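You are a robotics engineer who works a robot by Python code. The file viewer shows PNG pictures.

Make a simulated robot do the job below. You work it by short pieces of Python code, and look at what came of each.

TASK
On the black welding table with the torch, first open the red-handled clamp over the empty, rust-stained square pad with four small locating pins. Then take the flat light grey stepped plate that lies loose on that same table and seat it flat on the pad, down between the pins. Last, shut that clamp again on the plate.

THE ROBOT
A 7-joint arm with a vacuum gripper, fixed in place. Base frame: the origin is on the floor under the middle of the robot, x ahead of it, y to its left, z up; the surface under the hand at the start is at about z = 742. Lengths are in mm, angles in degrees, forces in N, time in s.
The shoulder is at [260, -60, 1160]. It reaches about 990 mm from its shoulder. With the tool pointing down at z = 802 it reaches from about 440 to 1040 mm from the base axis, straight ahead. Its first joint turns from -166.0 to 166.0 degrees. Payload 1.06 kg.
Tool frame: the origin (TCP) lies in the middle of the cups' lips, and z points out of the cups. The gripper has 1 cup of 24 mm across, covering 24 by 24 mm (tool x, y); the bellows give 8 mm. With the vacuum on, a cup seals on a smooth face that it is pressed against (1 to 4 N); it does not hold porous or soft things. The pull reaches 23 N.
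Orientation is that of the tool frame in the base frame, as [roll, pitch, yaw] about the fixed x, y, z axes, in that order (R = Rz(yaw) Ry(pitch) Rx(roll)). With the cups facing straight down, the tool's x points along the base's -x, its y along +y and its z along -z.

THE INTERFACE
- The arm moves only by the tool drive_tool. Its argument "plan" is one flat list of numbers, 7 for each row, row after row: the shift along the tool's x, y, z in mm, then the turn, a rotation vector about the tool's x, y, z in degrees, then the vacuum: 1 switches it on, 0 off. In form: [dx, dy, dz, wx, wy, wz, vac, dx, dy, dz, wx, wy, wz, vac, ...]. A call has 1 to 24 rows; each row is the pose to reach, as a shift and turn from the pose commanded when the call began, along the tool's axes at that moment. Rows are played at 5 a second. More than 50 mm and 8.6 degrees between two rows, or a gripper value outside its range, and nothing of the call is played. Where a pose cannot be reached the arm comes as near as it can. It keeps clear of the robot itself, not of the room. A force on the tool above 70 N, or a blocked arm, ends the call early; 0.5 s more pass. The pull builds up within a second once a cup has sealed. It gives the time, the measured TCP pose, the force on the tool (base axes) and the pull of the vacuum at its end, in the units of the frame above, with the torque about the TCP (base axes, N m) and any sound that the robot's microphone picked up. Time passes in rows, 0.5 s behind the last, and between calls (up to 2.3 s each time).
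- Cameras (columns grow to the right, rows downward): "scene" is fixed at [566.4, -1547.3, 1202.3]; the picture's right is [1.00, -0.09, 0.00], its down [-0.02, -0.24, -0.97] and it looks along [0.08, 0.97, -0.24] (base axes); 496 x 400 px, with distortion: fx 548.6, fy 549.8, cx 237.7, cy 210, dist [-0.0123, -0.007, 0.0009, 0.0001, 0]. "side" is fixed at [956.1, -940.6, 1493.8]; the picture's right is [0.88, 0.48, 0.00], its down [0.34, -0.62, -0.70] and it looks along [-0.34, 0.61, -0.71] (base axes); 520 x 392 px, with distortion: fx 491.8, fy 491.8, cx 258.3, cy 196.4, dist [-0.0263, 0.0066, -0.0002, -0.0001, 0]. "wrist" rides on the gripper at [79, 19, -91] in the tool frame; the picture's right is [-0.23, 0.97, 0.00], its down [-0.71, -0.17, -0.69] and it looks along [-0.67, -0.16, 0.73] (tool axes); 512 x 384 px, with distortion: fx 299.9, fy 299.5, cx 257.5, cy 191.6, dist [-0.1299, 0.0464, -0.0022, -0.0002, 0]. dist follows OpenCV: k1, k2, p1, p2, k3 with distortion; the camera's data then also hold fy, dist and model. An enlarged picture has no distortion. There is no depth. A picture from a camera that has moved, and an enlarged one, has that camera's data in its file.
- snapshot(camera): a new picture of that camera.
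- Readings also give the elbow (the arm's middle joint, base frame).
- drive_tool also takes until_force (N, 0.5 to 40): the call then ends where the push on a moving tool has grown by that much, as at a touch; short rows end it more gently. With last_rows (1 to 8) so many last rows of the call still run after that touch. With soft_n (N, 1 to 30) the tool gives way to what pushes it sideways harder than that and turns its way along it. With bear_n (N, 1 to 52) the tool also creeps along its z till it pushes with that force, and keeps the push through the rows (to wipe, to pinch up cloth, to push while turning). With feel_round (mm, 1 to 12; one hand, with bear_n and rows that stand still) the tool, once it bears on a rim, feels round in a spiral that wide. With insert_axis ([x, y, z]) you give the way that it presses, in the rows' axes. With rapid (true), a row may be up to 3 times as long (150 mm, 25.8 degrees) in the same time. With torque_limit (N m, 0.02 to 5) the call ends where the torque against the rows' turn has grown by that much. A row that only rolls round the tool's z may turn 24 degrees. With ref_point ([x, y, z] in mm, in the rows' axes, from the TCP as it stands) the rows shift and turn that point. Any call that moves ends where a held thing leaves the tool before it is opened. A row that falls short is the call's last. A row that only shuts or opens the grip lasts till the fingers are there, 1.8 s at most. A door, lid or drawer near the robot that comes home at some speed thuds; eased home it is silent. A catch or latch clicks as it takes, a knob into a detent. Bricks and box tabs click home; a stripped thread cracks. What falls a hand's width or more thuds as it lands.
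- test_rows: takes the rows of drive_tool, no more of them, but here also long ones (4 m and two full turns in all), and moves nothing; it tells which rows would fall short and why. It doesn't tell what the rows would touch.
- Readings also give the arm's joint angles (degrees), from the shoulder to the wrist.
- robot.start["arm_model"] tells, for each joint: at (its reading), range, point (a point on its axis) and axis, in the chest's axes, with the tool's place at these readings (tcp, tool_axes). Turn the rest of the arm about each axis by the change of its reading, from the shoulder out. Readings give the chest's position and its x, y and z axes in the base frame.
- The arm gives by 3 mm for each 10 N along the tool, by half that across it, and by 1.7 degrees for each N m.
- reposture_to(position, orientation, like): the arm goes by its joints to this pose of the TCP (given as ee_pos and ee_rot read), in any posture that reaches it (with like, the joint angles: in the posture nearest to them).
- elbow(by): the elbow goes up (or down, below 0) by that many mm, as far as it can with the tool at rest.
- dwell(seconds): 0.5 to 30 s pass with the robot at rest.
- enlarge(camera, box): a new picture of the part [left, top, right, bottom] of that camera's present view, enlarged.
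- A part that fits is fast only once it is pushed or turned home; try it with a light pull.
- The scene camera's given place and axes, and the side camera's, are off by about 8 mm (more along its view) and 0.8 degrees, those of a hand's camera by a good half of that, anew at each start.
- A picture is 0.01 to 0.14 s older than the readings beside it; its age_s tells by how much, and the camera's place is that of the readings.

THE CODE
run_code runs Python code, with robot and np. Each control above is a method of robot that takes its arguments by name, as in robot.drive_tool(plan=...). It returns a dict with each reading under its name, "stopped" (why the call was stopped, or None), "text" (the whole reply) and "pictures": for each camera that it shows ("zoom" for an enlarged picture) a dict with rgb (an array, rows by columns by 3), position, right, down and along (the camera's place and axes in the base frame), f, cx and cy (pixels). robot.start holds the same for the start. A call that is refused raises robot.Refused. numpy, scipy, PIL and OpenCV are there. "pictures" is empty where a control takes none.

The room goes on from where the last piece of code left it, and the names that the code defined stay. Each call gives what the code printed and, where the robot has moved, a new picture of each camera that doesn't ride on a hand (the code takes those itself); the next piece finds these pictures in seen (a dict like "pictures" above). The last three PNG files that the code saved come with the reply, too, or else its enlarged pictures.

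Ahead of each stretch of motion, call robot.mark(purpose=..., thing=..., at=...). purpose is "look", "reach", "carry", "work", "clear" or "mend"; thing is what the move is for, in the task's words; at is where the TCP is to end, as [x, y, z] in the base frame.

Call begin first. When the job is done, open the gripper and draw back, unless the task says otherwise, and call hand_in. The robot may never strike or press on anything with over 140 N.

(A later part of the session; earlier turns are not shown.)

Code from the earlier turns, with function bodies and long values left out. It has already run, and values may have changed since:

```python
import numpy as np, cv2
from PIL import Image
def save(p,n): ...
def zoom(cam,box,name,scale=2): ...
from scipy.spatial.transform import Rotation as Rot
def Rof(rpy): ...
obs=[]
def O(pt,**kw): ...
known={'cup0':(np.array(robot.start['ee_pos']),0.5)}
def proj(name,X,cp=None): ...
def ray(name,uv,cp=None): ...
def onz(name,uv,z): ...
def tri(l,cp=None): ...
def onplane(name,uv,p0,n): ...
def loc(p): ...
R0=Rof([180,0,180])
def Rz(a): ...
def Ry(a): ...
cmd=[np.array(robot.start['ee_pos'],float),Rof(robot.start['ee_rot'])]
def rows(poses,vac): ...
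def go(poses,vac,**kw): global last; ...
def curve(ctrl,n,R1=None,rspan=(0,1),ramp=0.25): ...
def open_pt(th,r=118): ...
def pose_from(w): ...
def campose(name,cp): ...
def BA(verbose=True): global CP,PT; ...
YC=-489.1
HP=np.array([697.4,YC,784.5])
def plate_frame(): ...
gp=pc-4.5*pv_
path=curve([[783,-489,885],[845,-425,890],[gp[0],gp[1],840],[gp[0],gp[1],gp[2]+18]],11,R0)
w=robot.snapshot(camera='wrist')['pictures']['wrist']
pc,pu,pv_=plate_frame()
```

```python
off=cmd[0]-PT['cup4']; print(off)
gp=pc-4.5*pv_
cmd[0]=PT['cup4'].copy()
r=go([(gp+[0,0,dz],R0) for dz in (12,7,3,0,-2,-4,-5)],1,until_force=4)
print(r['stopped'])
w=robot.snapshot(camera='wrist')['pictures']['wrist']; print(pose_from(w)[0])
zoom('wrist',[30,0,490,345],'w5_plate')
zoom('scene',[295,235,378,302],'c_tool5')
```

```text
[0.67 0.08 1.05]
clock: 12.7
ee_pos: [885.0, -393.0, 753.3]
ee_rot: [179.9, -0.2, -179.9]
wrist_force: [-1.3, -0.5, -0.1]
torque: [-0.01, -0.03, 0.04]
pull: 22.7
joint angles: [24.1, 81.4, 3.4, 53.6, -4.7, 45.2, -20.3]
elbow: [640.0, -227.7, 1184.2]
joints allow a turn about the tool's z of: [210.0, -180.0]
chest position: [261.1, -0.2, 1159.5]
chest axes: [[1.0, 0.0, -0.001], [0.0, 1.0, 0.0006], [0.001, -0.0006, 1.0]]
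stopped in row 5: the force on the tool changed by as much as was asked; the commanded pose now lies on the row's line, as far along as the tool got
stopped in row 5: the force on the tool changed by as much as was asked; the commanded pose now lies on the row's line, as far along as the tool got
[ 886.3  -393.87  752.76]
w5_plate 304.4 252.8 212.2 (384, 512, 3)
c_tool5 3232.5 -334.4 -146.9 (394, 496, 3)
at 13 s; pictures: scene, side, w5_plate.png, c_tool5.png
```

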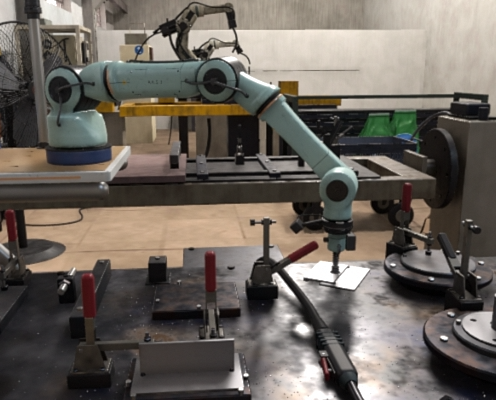

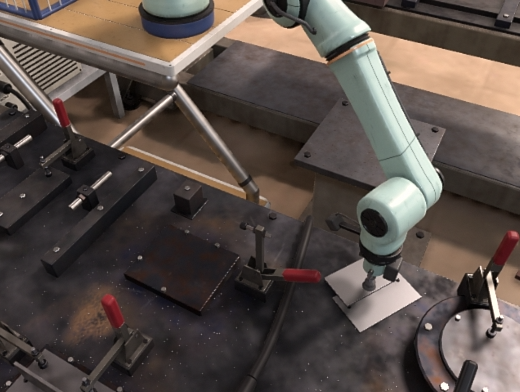

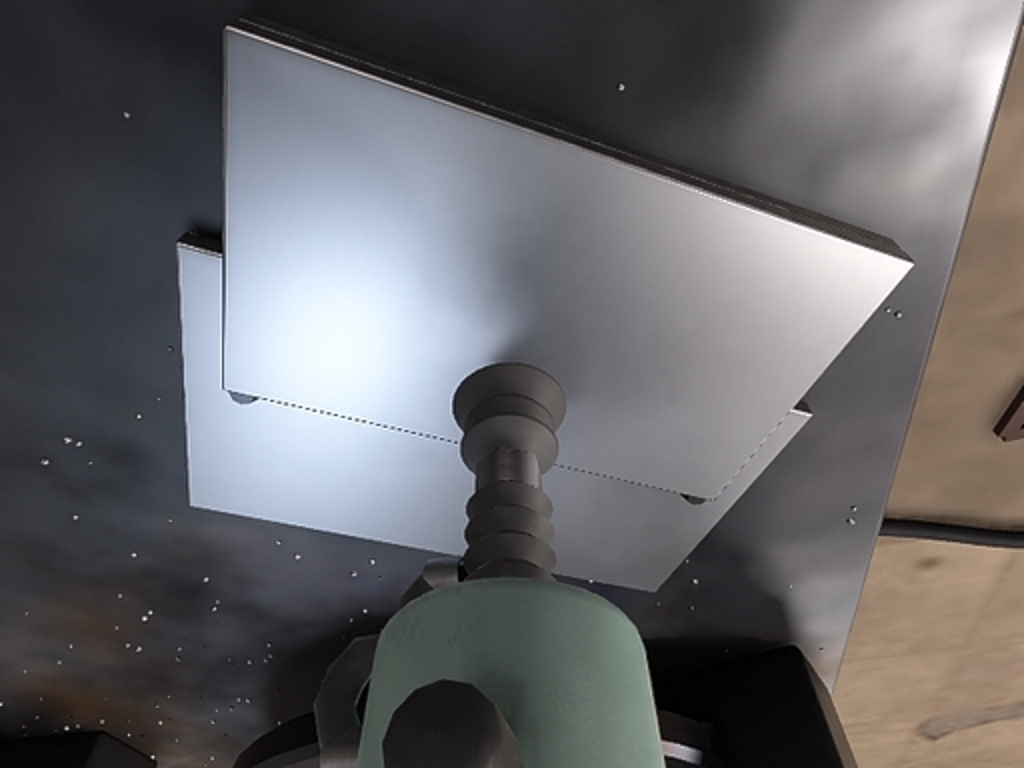

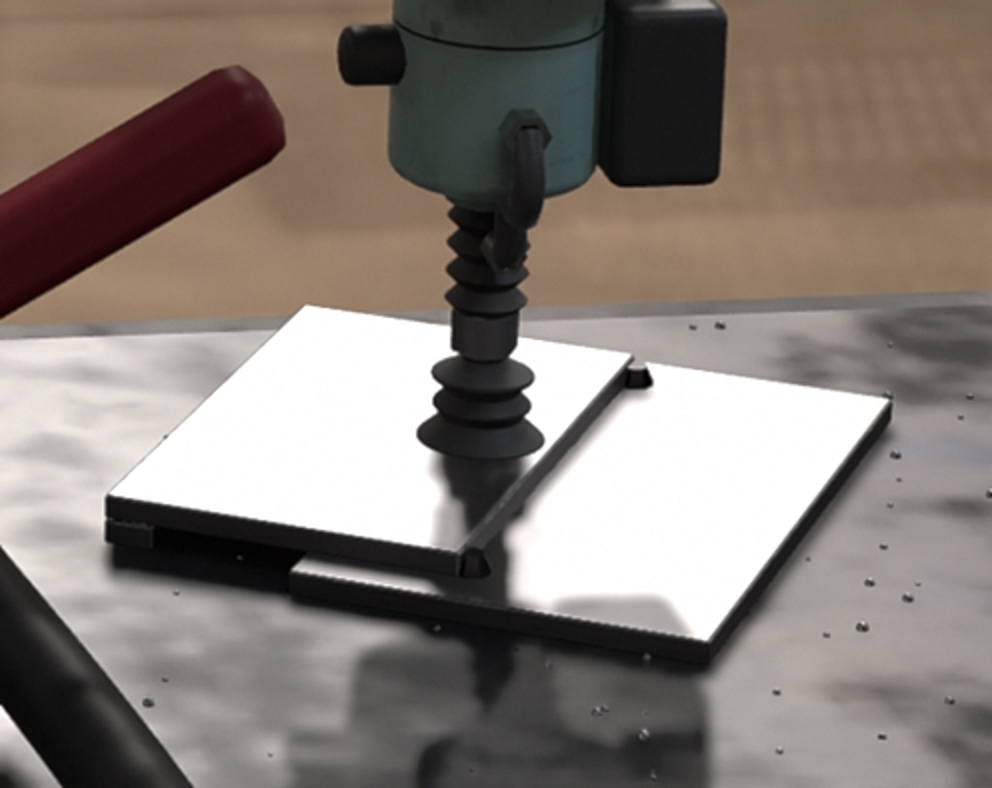

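```python
print('cable',tri([('s_clamp',(1010,55)),('c_clamp',(565,408))]),'post',tri([('s_tool1',(164,232)),('c_pad',(118,40))]))
cmd[0]=np.array([885.6,-393.5,752.8]); cmd[1]=R0
tgt=np.array([565.3,-515.0,771.]); R1=Rz(-58.63)@R0
path=curve([[885.6,-393,815],[850,-372,852],[700,-362,856],[585,-395,856],[565.3,-515,850],[565.3,-515,795]],23,R1,rspan=(0.03,0.6),ramp=0.25)
def box(lo,hi,s=4): return np.stack(np.meshgrid(*[np.linspace(a,b,max(2,int((b-a)/s))) for a,b in zip(lo,hi)]),-1).reshape(-1,3)
OB={'bar':box([706,-495,800],[719,-483,912]),'spindle':box([678,-497,892],[734,-481,909]),'base':box([671,-512,742],[733,-466,813]),
 'handle':box([-9,-11,0],[9,11,136])@Ry(59).T+HP,'post':box([470,-415,742],[520,-365,800]),'cable':box([700,-600,742],[760,-300,785],8)}
for n,Pn in OB.items():
    best=1e9;bt=1e9
    for p,R in path:
        Q=R@R0.T; d=Pn-p; l=np.c_[d@(Q@pu),d@(Q@pv_)-4.5,d[:,2]+9]
        best=min(best,np.linalg.norm(np.maximum(np.abs(l)-[70,60,8],0),axis=1).min())
        bt=min(bt,np.linalg.norm(Pn-(p+R@[86,21,-104]),axis=1).min()-22)
    print(n,round(best),round(bt))
print(np.array([p for p,R in path]))
print(robot.test_rows(plan=rows(path,1))['text'])
```

```text
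cable [ 728.1  -304.66  764.81] post [ 479.68 -373.82  794.09]
bar 29 115
spindle 39 107
base 25 102
handle 10 84
post 30 80
cable 30 62
[[ 885.59 -393.47  755.33]
 [ 885.43 -393.32  762.9 ]
 [ 884.65 -392.8   775.49]
 [ 882.06 -391.34  792.9 ]
 [ 874.63 -387.85  814.01]
 [ 856.54 -381.31  833.65]
 [ 830.45 -374.9   844.38]
 [ 802.27 -370.71  849.88]
 [ 773.49 -368.33  852.86]
 [ 744.5  -367.55  854.42]
 [ 715.48 -368.45  855.18]
 [ 686.6  -371.4   855.58]
 [ 658.27 -377.66  855.76]
 [ 631.66 -389.13  855.59]
 [ 609.04 -407.18  855.  ]
 [ 592.4  -430.86  853.95]
 [ 580.74 -457.27  851.13]
 [ 572.63 -482.76  843.89]
 [ 568.05 -501.21  831.69]
 [ 566.04 -510.91  817.19]
 [ 565.43 -514.26  805.06]
 [ 565.31 -514.96  797.53]
 [ 565.3  -515.    795.  ]]
every row is in reach
at 13 s; pictures: scene, side
```

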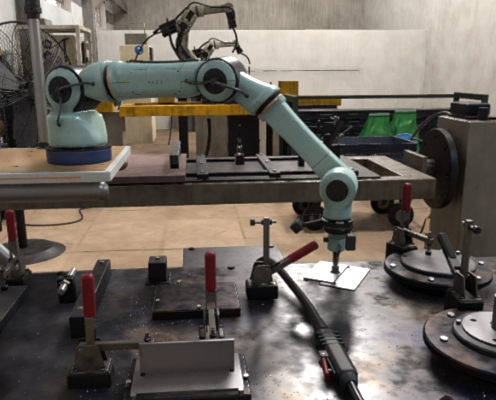

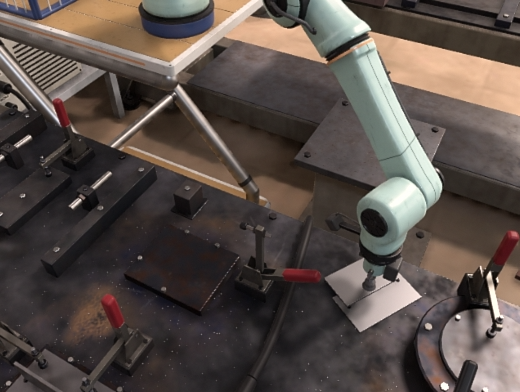

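```python
path=curve([[885.6,-390,805],[860,-350,848],[700,-350,858],[582,-390,858],[565.3,-515,852],[565.3,-515,797]],24,R1,rspan=(0.03,0.55),ramp=0.25)
ok=True
for n,Pn in OB.items():
    best=1e9
    for p,R in path:
        Q=R@R0.T; d=Pn-p; l=np.c_[d@(Q@pu),d@(Q@pv_)-4.5,d[:,2]+9]
        best=min(best,np.linalg.norm(np.maximum(np.abs(l)-[70,60,8],0),axis=1).min())
    print(n,round(best)); ok&=best>20
if ok:
    robot.mark(purpose='carry',thing='flat light grey stepped plate',at=list(map(float,tgt)))
    r=go(path,1)
    w=robot.snapshot(camera='wrist')['pictures']['wrist']; print(pose_from(w)[0])
    zoom('wrist',[0,0,512,384],'w6_all')
    zoom('side',[118,205,248,318],'s_tool6')
    zoom('scene',[145,250,250,330],'c_tool6')
```

```text
bar 34
spindle 38
base 27
handle 26
post 31
cable 28
clock: 17.7
ee_pos: [565.4, -516.6, 798.5]
ee_rot: [179.8, 0.0, 121.4]
wrist_force: [0.8, -0.5, -8.4]
torque: [0.03, 0.02, 0.01]
pull: 23.5
joint angles: [44.2, 61.8, -7.1, 96.1, 16.4, 23.0, -4.1]
elbow: [532.1, -330.9, 1320.6]
joints allow a turn about the tool's z of: [210.0, -240.0]
chest position: [261.0, -0.5, 1159.5]
chest axes: [[1.0, -0.0001, -0.001], [0.0001, 1.0, 0.0009], [0.001, -0.0009, 1.0]]
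[ 564.02 -516.    797.88]
w6_all 271.8 257.2 190.0 (384, 512, 3)
s_tool6 1697.0 520.6 -29.8 (392, 520, 3)
c_tool6 2590.0 437.9 -179.9 (394, 496, 3)
at 18 s; pictures: scene, side, w6_all.png, s_tool6.png, c_tool6.png
```

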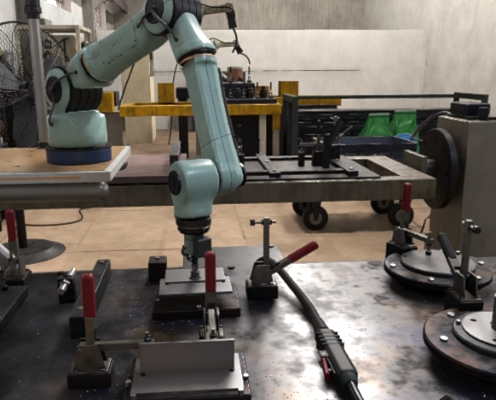

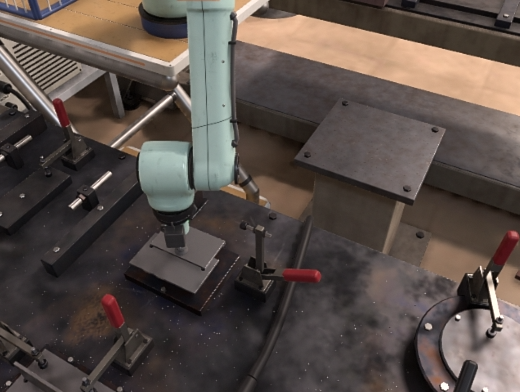

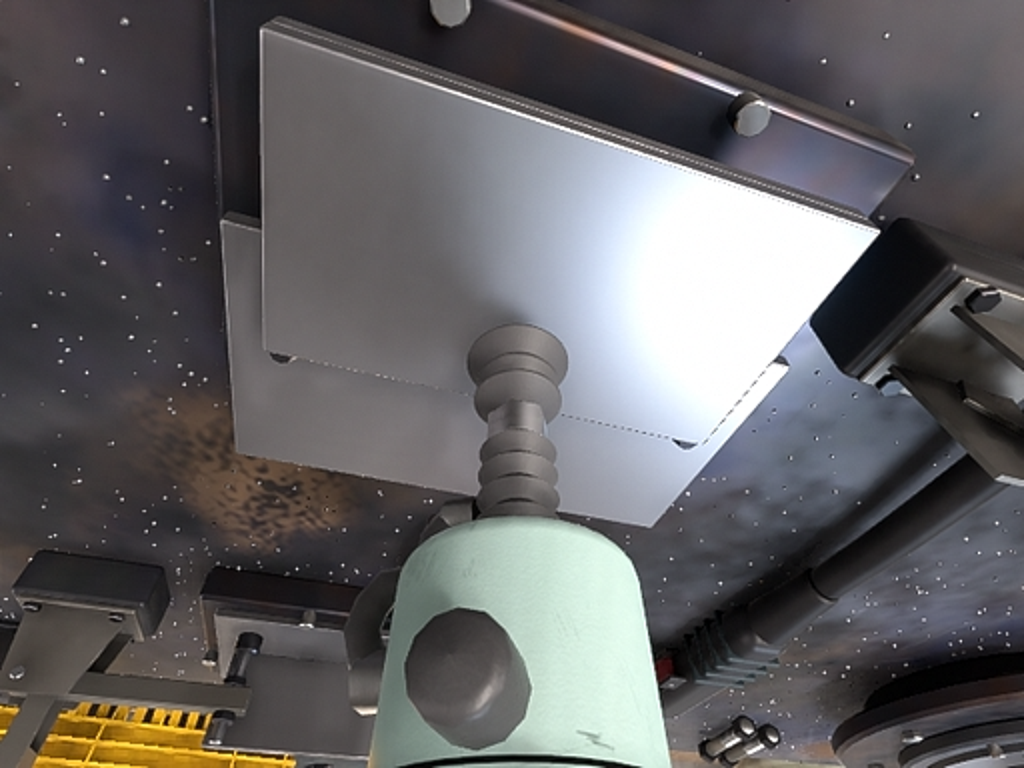

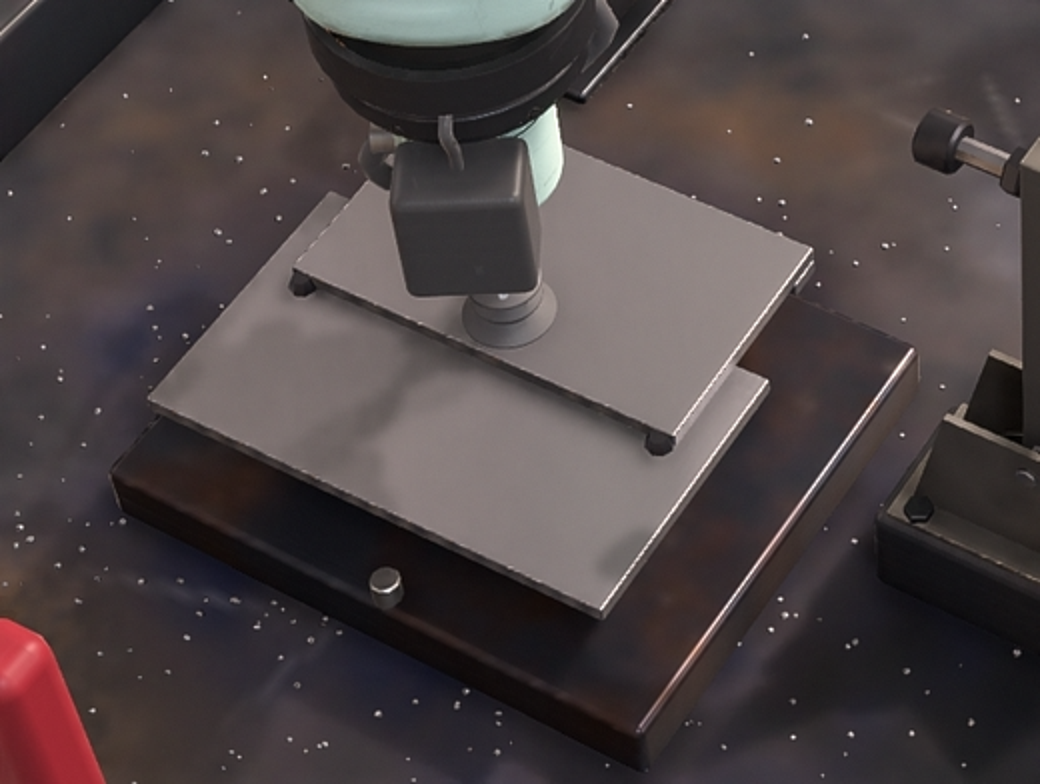

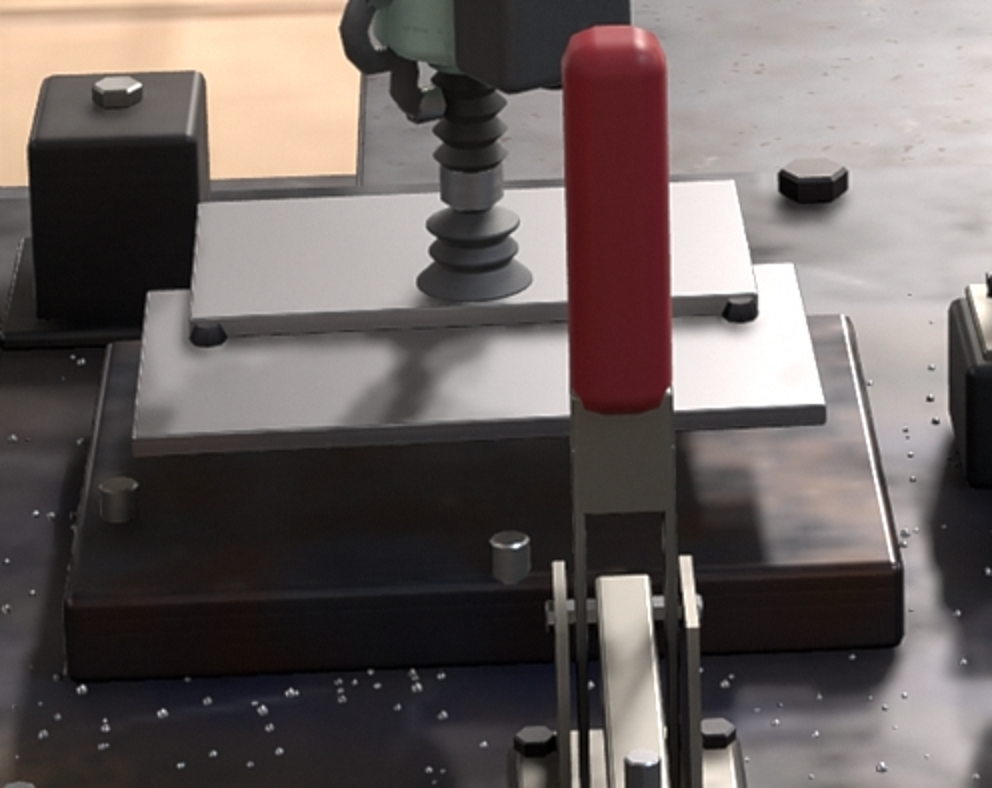

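```python
O('P3',w6_all=(451,7)); O('P4',w6_all=(752,118)); O('pad_fr',w6_all=(912,160),s_tool6=(914,351)); O('b3',w6_all=(985,300)); O('P1',s_tool6=(385,580),c_tool6=(510,538))
O('A6',w6_all=(261,28),c_tool6=(198,203))
O('B6',w6_all=(880,232),c_tool6=(735,180),s_tool6=(813,248))
O('C6',w6_all=(703,445),c_tool6=(757,295),s_tool6=(675,436))
O('D6',w6_all=(264,350),c_tool6=(190,320),s_tool6=(293,267))
O('E6',w6_all=(222,220),c_tool6=(147,292),s_tool6=(331,192))
O('F6',w6_all=(789,367),c_tool6=(794,264),s_tool6=(769,380))
O('G6',w6_all=(651,527),c_tool6=(825,405),s_tool6=(603,611))
O('H6',w6_all=(236,452),c_tool6=(133,438),s_tool6=(148,398))
BA(False)
for n in [a+'6' for a in 'ABCDEFGH']+['P1','P2','P3','P4','pad_fr']: print(n,PT[n],[round(float(np.linalg.norm(proj(k,PT[n])-v)),1) for p,k,v in obs if p==n])
pc,pu,pv_=plate_frame()
Lc=np.array([[(PT[n]-pc)@pu,-(PT[n]-pc)@pv_,PT[n][2]-pc[2]] for n in 'ABCDEFGH'])
def fitplate(sfx):
    W=np.array([PT[n+sfx] for n in 'ABCDEFGH']); Rp,_=Rot.align_vectors(W-W.mean(0),Lc-Lc.mean(0)); c=W.mean(0)-Rp.apply(Lc.mean(0))
    print('centre',c,'rpy',Rp.as_euler('xyz',degrees=True))
    for n in ['P1','P2','P3','P4']:
        a=Rp.as_euler('xyz',degrees=True)[2]; print(n,(Rz(-a)@(PT[n]-(c+Rp.apply([0,0,-10])))))
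    return c,Rp
c6,Rp6=fitplate('6')
```

```text
[[  3.39  -2.63  -2.5    0.33  -0.12   0.16]
 [  4.1    5.39 -12.46  -0.35  -0.44   0.35]
 [ -0.45   0.37 -10.76   0.37   0.03  -0.13]] {'w': array([ 0.15,  0.15,  0.26, -0.04,  0.01, -0.1 ]), 'w1': array([-0.69, -0.57,  0.  ,  0.03, -0.04,  0.05]), 'w4': array([ 0.27,  0.68, -0.31, -0.01,  0.02, -0.01]), 'w6': array([ 0.15, -0.21, -0.01,  0.04,  0.01,  0.04])} cost 50.65538337442303
A6 [ 503.27 -461.3   795.69] [0.5, 0.8]
B6 [ 623.2  -459.36  796.11] [0.3, 0.7, 1.1]
C6 [ 624.32 -528.75  795.63] [1.2, 1.2, 0.9]
D6 [ 504.51 -530.84  795.49] [0.6, 0.9, 0.9]
E6 [ 493.95 -501.45  790.51] [0.7, 0.8, 0.1]
F6 [ 633.81 -499.21  790.79] [0.9, 0.8, 1.2]
G6 [ 635.19 -578.63  790.59] [0.9, 0.6, 1.0]
H6 [ 495.21 -580.88  790.3 ] [0.6, 1.0, 0.9]
P1 [ 570.31 -585.11  766.98] [0.4, 1.1, 0.8, 1.2, 0.5]
P2 [ 489.61 -549.85  767.06] [0.5, 0.7]
P3 [ 530.04 -454.09  767.  ] [0.3, 0.3, 0.5]
P4 [ 600.03 -453.64  766.82] [0.7, 0.2, 1.1, 0.9]
pad_fr [ 648.37 -451.12  759.  ] [1.0, 0.6, 0.6, 0.8, 1.4, 1.6]
centre [ 564.22 -520.03  795.68] rpy [ 0.22 -0.11  0.94]
P1 [  5.01 -65.21 -18.7 ]
P2 [-75.11 -28.64 -18.62]
P3 [-33.11  66.44 -18.68]
P4 [ 36.87  65.76 -18.86]
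at 18 s; pictures: none, as the robot has not moved
```

```python
R2=Rz(-0.62)@cmd[1]; p=cmd[0]+[0.95,0.5,0]
r=go([(p+[0,0,-dz],R2) for dz in (5,10,15,19,22,25,27,29,31,33,35)],1,until_force=9)
w=robot.snapshot(camera='wrist')['pictures']['wrist']; print(pose_from(w)[0])
zoom('wrist',[0,0,512,384],'w7_all')
zoom('side',[118,205,248,318],'s_tool7')
zoom('scene',[145,250,250,330],'c_tool7')
```

```text
clock: 20.2
ee_pos: [565.4, -515.6, 773.1]
ee_rot: [180.0, 0.0, 120.9]
wrist_force: [0.2, 0.0, -6.6]
torque: [0.01, -0.07, 0.02]
pull: 23.2
joint angles: [44.3, 65.0, -6.7, 94.3, 16.7, 21.6, -3.6]
elbow: [536.9, -338.7, 1299.3]
joints allow a turn about the tool's z of: [210.0, -240.0]
chest position: [261.0, -0.4, 1159.6]
chest axes: [[1.0, 0.0, -0.0009], [0.0, 1.0, 0.0008], [0.0009, -0.0008, 1.0]]
stopped in row 10: the force on the tool changed by as much as was asked; the commanded pose now lies on the row's line, as far along as the tool got
[ 565.38 -514.87  771.89]
w7_all 271.8 257.2 190.0 (384, 512, 3)
s_tool7 1697.0 520.6 -29.8 (392, 520, 3)
c_tool7 2590.0 437.9 -179.9 (394, 496, 3)
at 20 s; pictures: scene, side, w7_all.png, s_tool7.png, c_tool7.png
```

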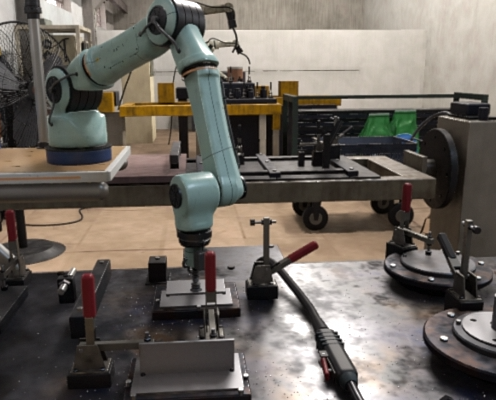

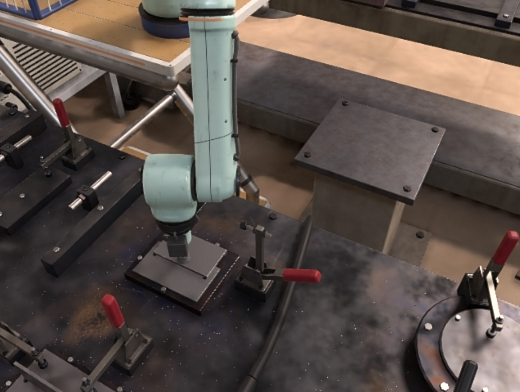

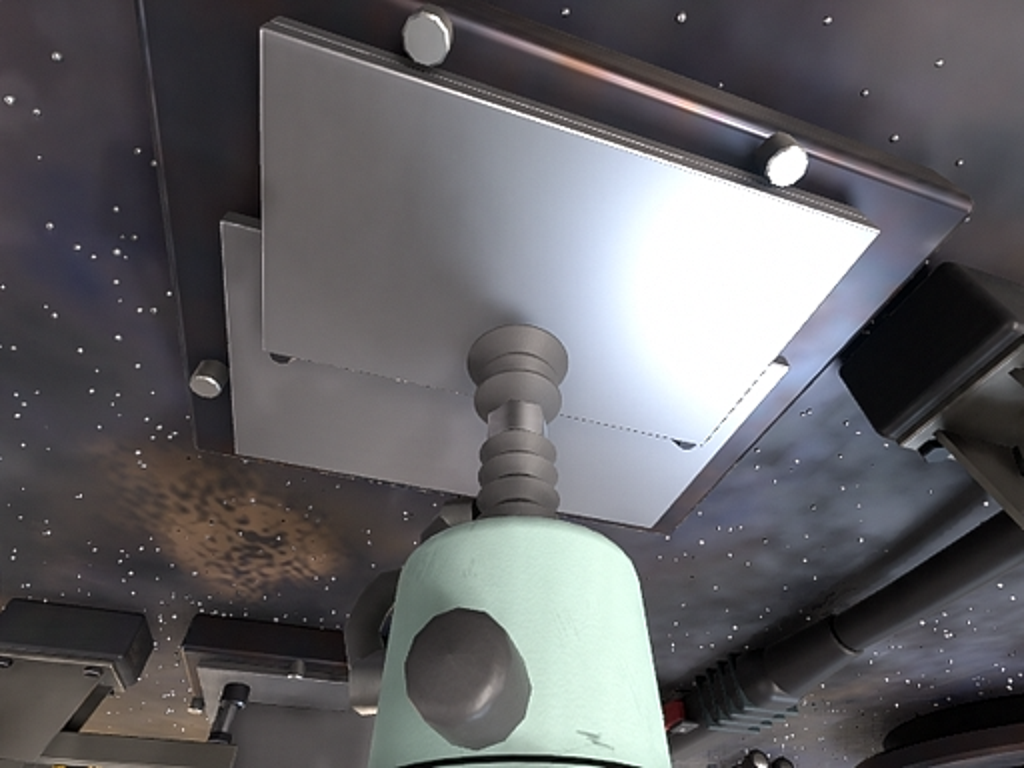

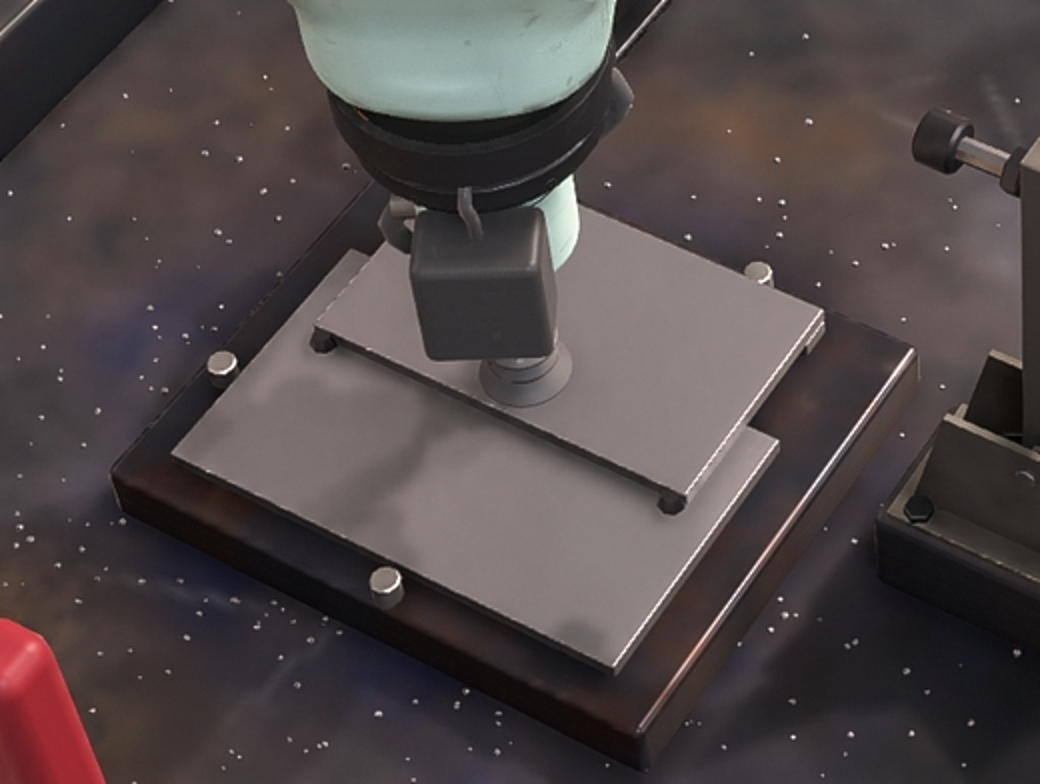

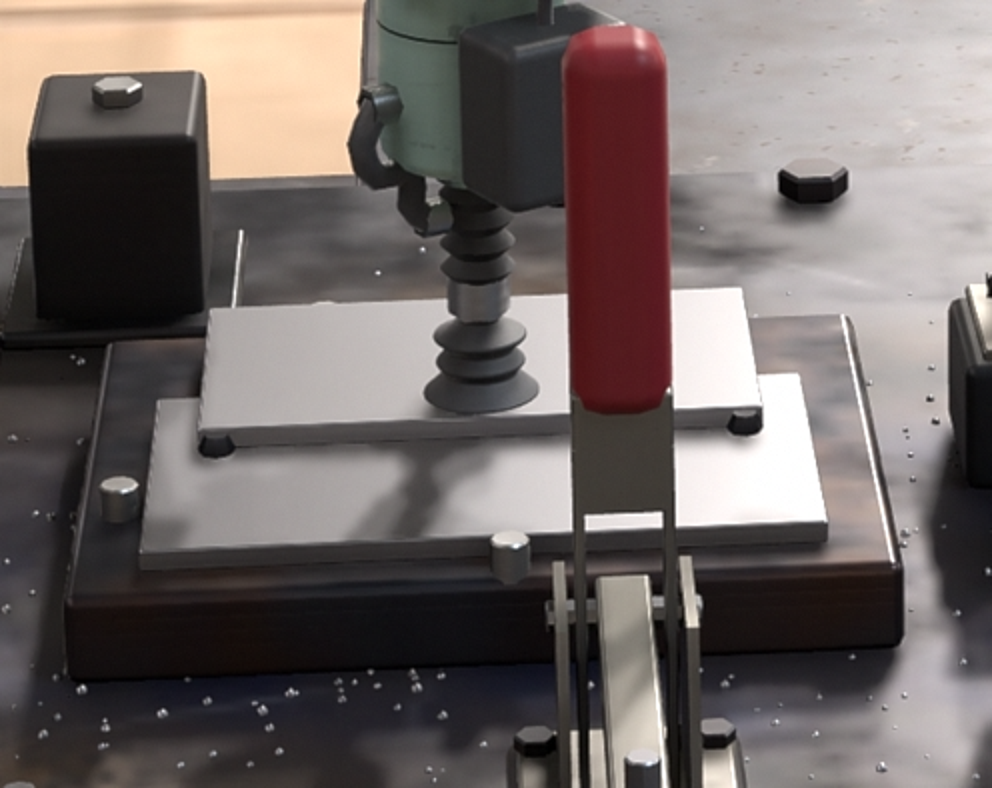

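```python
O('P3',w7_all=(428,39)); O('P4',w7_all=(787,166)); O('P2',w7_all=(205,386))
O('A7',w7_all=(261,28),c_tool7=(209,309))
O('B7',w7_all=(880,232),c_tool7=(741,288),s_tool7=(824,311))
O('C7',w7_all=(703,445),c_tool7=(762,406),s_tool7=(686,497))
O('D7',w7_all=(264,350),c_tool7=(199,429),s_tool7=(314,323))
O('E7',w7_all=(222,220),c_tool7=(157,400),s_tool7=(352,249))
O('F7',w7_all=(789,367),c_tool7=(799,374),s_tool7=(779,441))
O('G7',w7_all=(651,527),c_tool7=(828,521),s_tool7=(614,668))
O('H7',w7_all=(236,452),c_tool7=(140,552),s_tool7=(171,452))
BA(False)
c7,Rp7=fitplate('7'); print(PT['pad_nr'])
if c7[2]<770.5:
    r=go([(cmd[0]+[0,0,-dz],cmd[1]) for dz in (1.5,3)],1)
```

```text
[[  3.32  -2.83  -2.41   0.32  -0.12   0.15]
 [  4.14   5.28 -12.23  -0.35  -0.44   0.35]
 [ -0.59   0.32 -10.75   0.36   0.04  -0.16]] {'w': array([ 0.17,  0.18,  0.29, -0.04,  0.01, -0.09]), 'w1': array([-0.64, -0.5 ,  0.04,  0.02, -0.05,  0.06]), 'w4': array([ 0.33,  0.75, -0.33, -0.01,  0.02,  0.01]), 'w6': array([ 0.3 , -0.12,  0.03,  0.03, -0.  ,  0.07]), 'w7': array([-0.25, -0.21, -0.09,  0.02,  0.03, -0.07])} cost 56.10979649167595
centre [ 565.09 -518.99  769.92] rpy [0.02 0.01 0.39]
P1 [  4.85 -66.26   7.1 ]
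P2 [-75.7  -30.33   7.12]
P3 [-34.54  65.17   7.05]
P4 [35.44 64.94  6.93]
[ 649.01 -587.5   759.05]
clock: 20.8
ee_pos: [565.8, -515.8, 773.0]
ee_rot: [180.0, 0.0, 120.9]
wrist_force: [-0.6, -1.0, -1.5]
torque: [0.0, -0.02, 0.02]
pull: 22.7
joint angles: [44.3, 65.0, -6.7, 94.2, 16.7, 21.6, -3.6]
elbow: [536.9, -338.7, 1299.3]
joints allow a turn about the tool's z of: [210.0, -240.0]
chest position: [260.9, -0.3, 1159.6]
chest axes: [[1.0, 0.0, -0.0009], [0.0, 1.0, 0.0007], [0.0009, -0.0007, 1.0]]
at 21 s; pictures: scene, side
```

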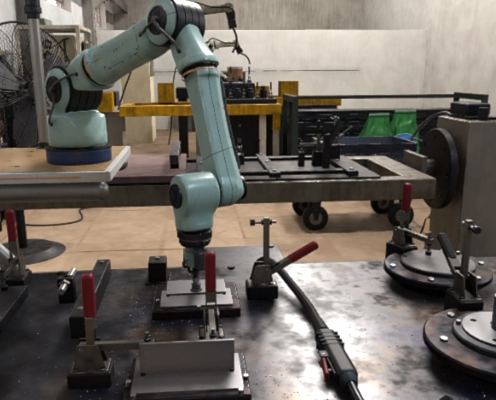

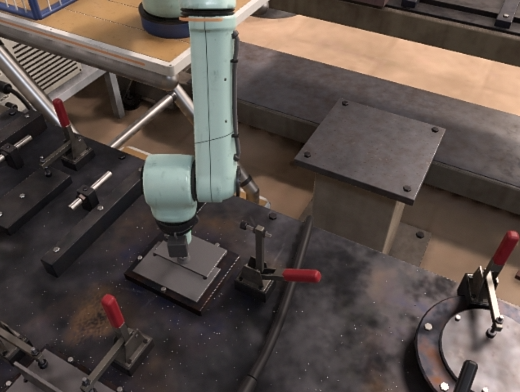

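```python
zoom('scene',[255,225,335,290],'c_hopen')
def handle_fit(name,seed):
    im=np.array(Image.open(name+'.png')).astype(int)
    m=((im[...,0]>1.9*im[...,1])&(im[...,0]>35)).astype(np.uint8)
    n,lab=cv2.connectedComponents(m); m=(lab==lab[seed[1],seed[0]]).astype(np.uint8)
    cs=max(cv2.findContours(m,cv2.RETR_EXTERNAL,cv2.CHAIN_APPROX_NONE)[0],key=len)[:,0]
    P=np.array([onplane(name,uv,[0,YC,0],[0,1,0]) for uv in cs])[:,[0,2]].astype(np.float32)
    print(name,cv2.minAreaRect(P),'xmax',P[P[:,0].argmax()],'zmax',P[P[:,1].argmax()]); return P
for n,sd in [('c_clamp',(528,200)),('c_tool2',(570,360)),('c_tool3',(620,425))]: handle_fit(n,sd)
```

```text
c_hopen 3334.6 -100.4 -90.9 (394, 496, 3)
c_clamp ((697.8573608398438, 885.630126953125), (17.322509765625, 68.49436950683594), 0.41272103786468506) xmax [706.68 854.96] zmax [691.94 919.84]
c_tool2 ((772.5914306640625, 856.1262817382812), (67.23846435546875, 18.848743438720703), 44.63434600830078) xmax [800.77 872.86] zmax [788.35 883.58]
c_tool3 ((789.7733764648438, 835.0694580078125), (67.34491729736328, 19.15004539489746), 29.951961517333984) xmax [821.44 843.74] zmax [809.11 857.16]
at 21 s; pictures: c_hopen.png
```

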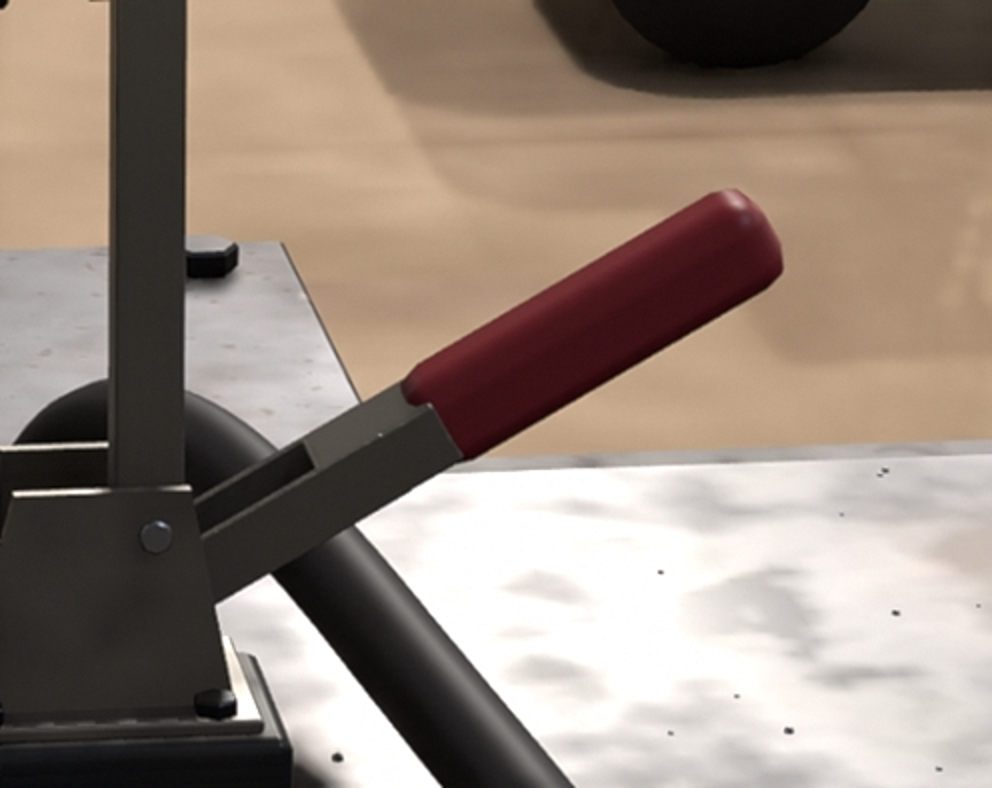

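```python
HP=np.array([697.4,YC,781.])
OB['handle']=box([-9,-11,0],[9,11,139])@Ry(60).T+HP
RY=Rz(-25)@R0
def shut_pose(th,gap=0):
    a=np.radians(th); be=8*np.clip((60-th)/50,0,1); b=np.radians(be)
    K=HP+np.array([133*np.sin(a)+3*np.cos(a),0,133*np.cos(a)-3*np.sin(a)])
    return K+(13+gap)*np.array([np.cos(b),0,np.sin(b)])-22*np.array([-np.sin(b),0,np.cos(b)]), Ry(-be)@RY
SPH=[([0,0,-5],13),([0,0,-25],10),([0,0,-45],12),([0,0,-70],24),([-30,0,-70],25),([0,-25,-45],14),([0,0,-110],38),([0,0,-150],45),([86,21,-104],22)]
def clear(path):
    return {n:round(min(np.linalg.norm(OB[n]-(p+R@np.array(c)),axis=1).min()-rad for p,R in path for c,rad in SPH)) for n in ['bar','spindle','handle','base']}
pe,Re=shut_pose(60,10); print(pe)
cmd[0]=np.array([565.6,-515.4,772.5])
path=curve([[565.6,-515.4,820],[610,-545,868],[720,-560,880],[825,-548,868],[843,-505,835],pe],16,Re,rspan=(0.12,1))
cl=clear(path); print(cl,clear([shut_pose(t) for t in (60,57)]))
print(robot.test_rows(plan=rows(path+[shut_pose(t) for t in (45,30,15,0,-3)],0))['text'])
if cl['bar']>15 and cl['spindle']>15 and cl['handle']>3:
    robot.mark(purpose='clear',thing='flat light grey stepped plate',at=list(map(float,cmd[0])))
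    r=go([(cmd[0].copy(),cmd[1])],0)
    if r['pull']<2:
        robot.mark(purpose='reach',thing='red-handled clamp',at=list(map(float,pe)))
        r=go(path,0)
        w=robot.snapshot(camera='wrist')['pictures']['wrist']; print(pose_from(w)[0])
        zoom('side',[118,205,248,318],'s_tool8')
        zoom('scene',[245,195,355,290],'c_tool8')
        zoom('wrist',[100,40,400,280],'w8_all')
```

```text
[ 837.08 -489.1   822.9 ]
{'bar': 40, 'spindle': 36, 'handle': 4, 'base': 62} {'bar': 42, 'spindle': 34, 'handle': -5, 'base': 80}
every row is in reach
clock: 21.4
ee_pos: [566.3, -514.9, 769.4]
ee_rot: [180.0, 0.0, 120.9]
wrist_force: [-0.3, -0.1, 1.3]
mean force: [0.23, -0.05, 1.93]
torque: [0.03, 0.0, 0.01]
pull: 0.1
joint angles: [44.3, 65.3, -6.6, 94.1, 16.7, 21.4, -3.6]
elbow: [537.3, -336.1, 1295.9]
joints allow a turn about the tool's z of: [210.0, -240.0]
chest position: [260.6, -1.5, 1160.0]
chest axes: [[1.0, 0.0, -0.0011], [0.0, 1.0, 0.0011], [0.0011, -0.0011, 1.0]]
clock: 25.1
ee_pos: [837.2, -489.2, 819.9]
ee_rot: [-179.9, 0.0, 154.6]
wrist_force: [0.3, 0.6, -1.0]
torque: [0.0, 0.03, 0.02]
pull: 0.1
joint angles: [31.2, 75.3, -0.1, 54.9, 0.3, 49.7, -6.0]
elbow: [610.6, -274.1, 1225.7]
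joints allow a turn about the tool's z of: [190.0, -190.0]
chest position: [260.8, -1.4, 1159.9]
chest axes: [[1.0, 0.0001, -0.0013], [-0.0001, 1.0, 0.001], [0.0013, -0.001, 1.0]]
[ 837.26 -489.6   819.79]
s_tool8 1697.0 520.6 -29.8 (392, 520, 3)
c_tool8 2281.1 -11.3 62.4 (394, 496, 3)
w8_all 453.7 268.4 243.2 (384, 512, 3)
at 25 s; pictures: scene, side, s_tool8.png, c_tool8.png, w8_all.png
```

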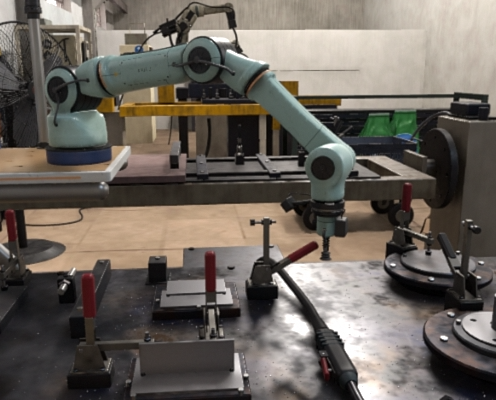

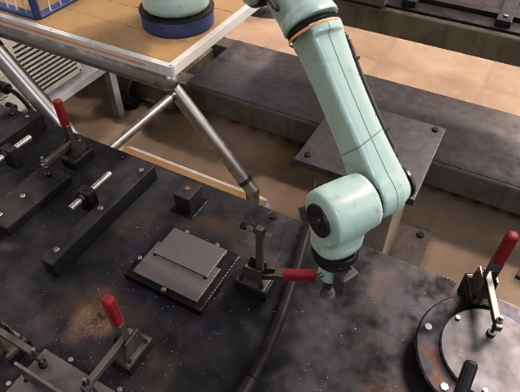

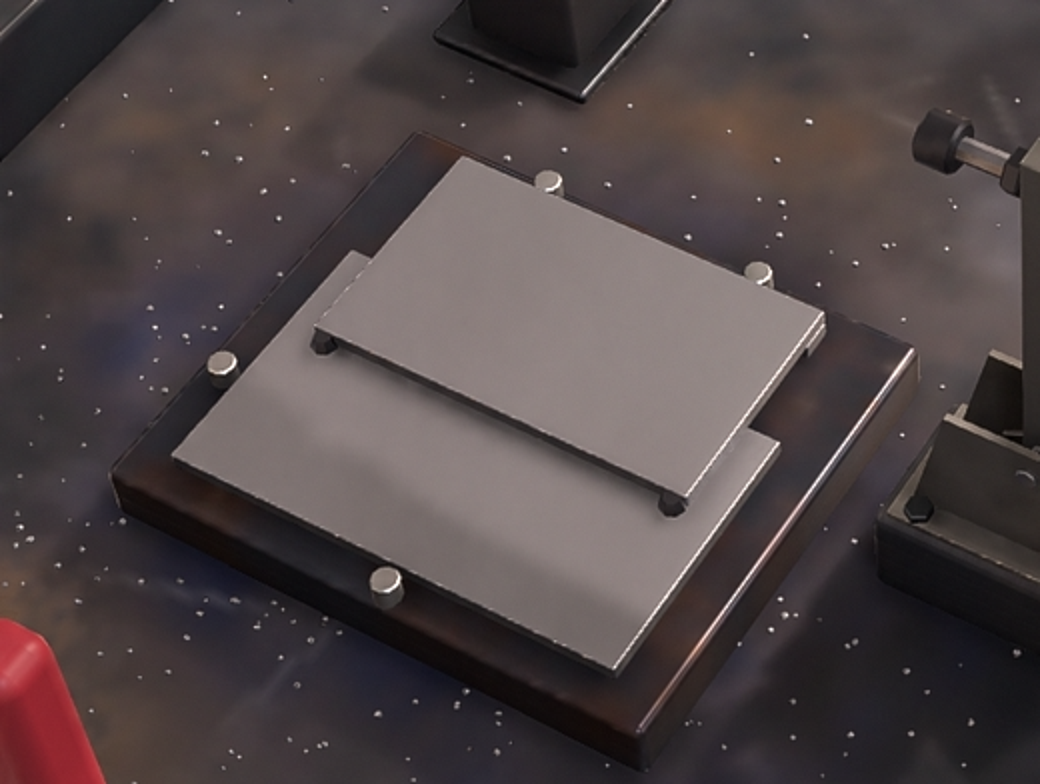

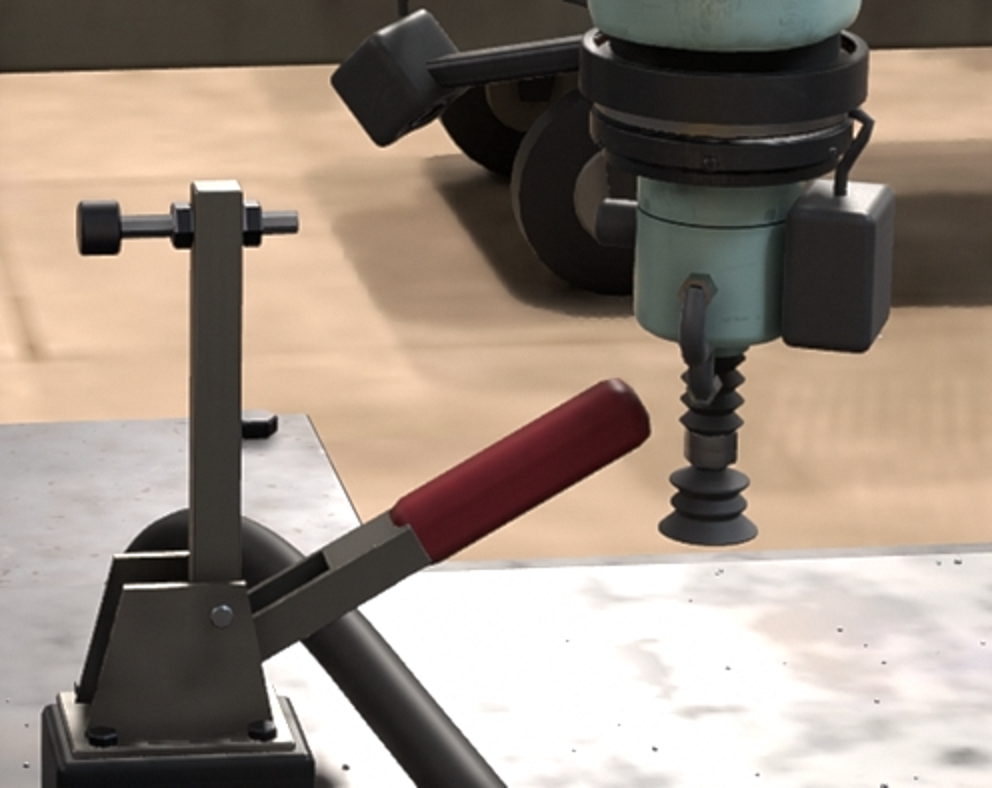

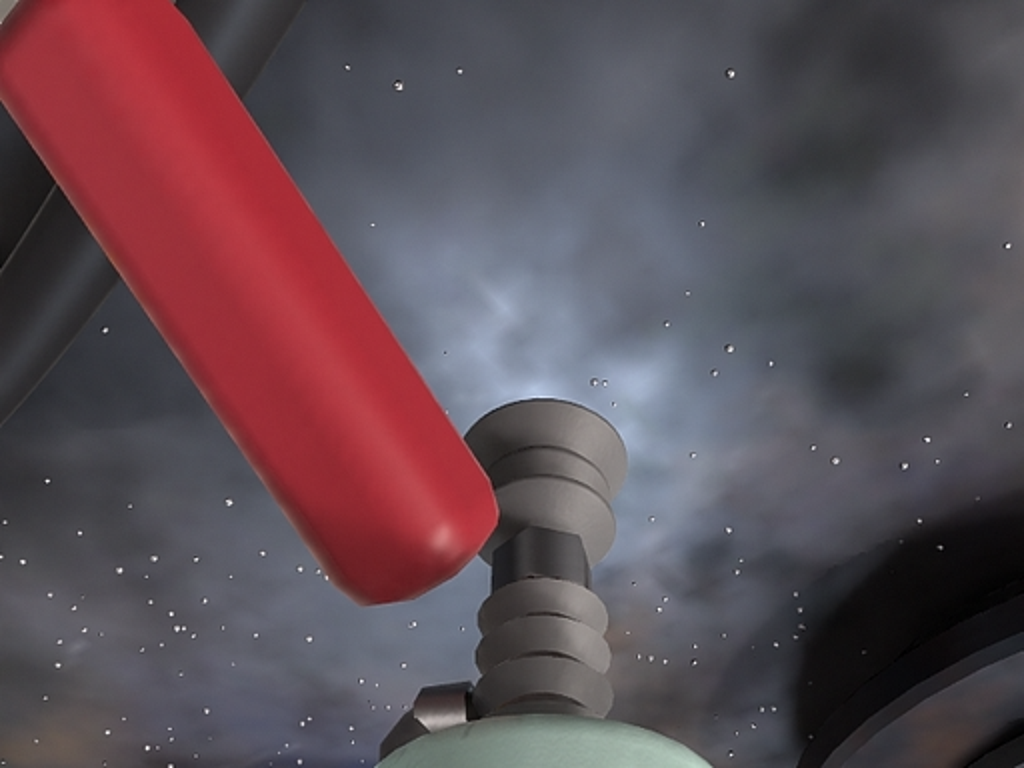

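```python
cmd[0]=np.array([837.2,-489.5,819.8])
robot.mark(purpose='work',thing='red-handled clamp',at=list(map(float,shut_pose(0)[0])))
path=[shut_pose(60,5),shut_pose(60,0.5)]+[shut_pose(t) for t in (58,55,51,46,41,36,31,26,22,18,16)]
r=go(path,0)
w=robot.snapshot(camera='wrist')['pictures']['wrist']; print(pose_from(w)[0],cmd[0])
zoom('scene',[195,195,325,305],'c_tool9')
zoom('side',[190,190,330,305],'s_tool9')
```

```text
clock: 28.2
ee_pos: [752.3, -487.4, 888.5]
ee_rot: [177.0, 6.3, 154.4]
wrist_force: [2.0, 0.4, 1.1]
torque: [0.02, 0.06, 0.02]
pull: 0.1
joint angles: [36.6, 57.6, 0.5, 82.5, 6.5, 34.3, -16.1]
elbow: [557.9, -277.7, 1346.9]
joints allow a turn about the tool's z of: [220.0, -200.0]
chest position: [260.7, -1.4, 1160.0]
chest axes: [[1.0, 0.0, -0.0012], [0.0, 1.0, 0.001], [0.0012, -0.001, 1.0]]
[ 753.29 -489.12  888.41] [ 752.54 -489.1   887.78]
c_tool9 1969.1 167.8 53.8 (394, 496, 3)
s_tool9 1671.6 254.0 21.6 (392, 520, 3)
at 28 s; pictures: scene, side, c_tool9.png, s_tool9.png
```

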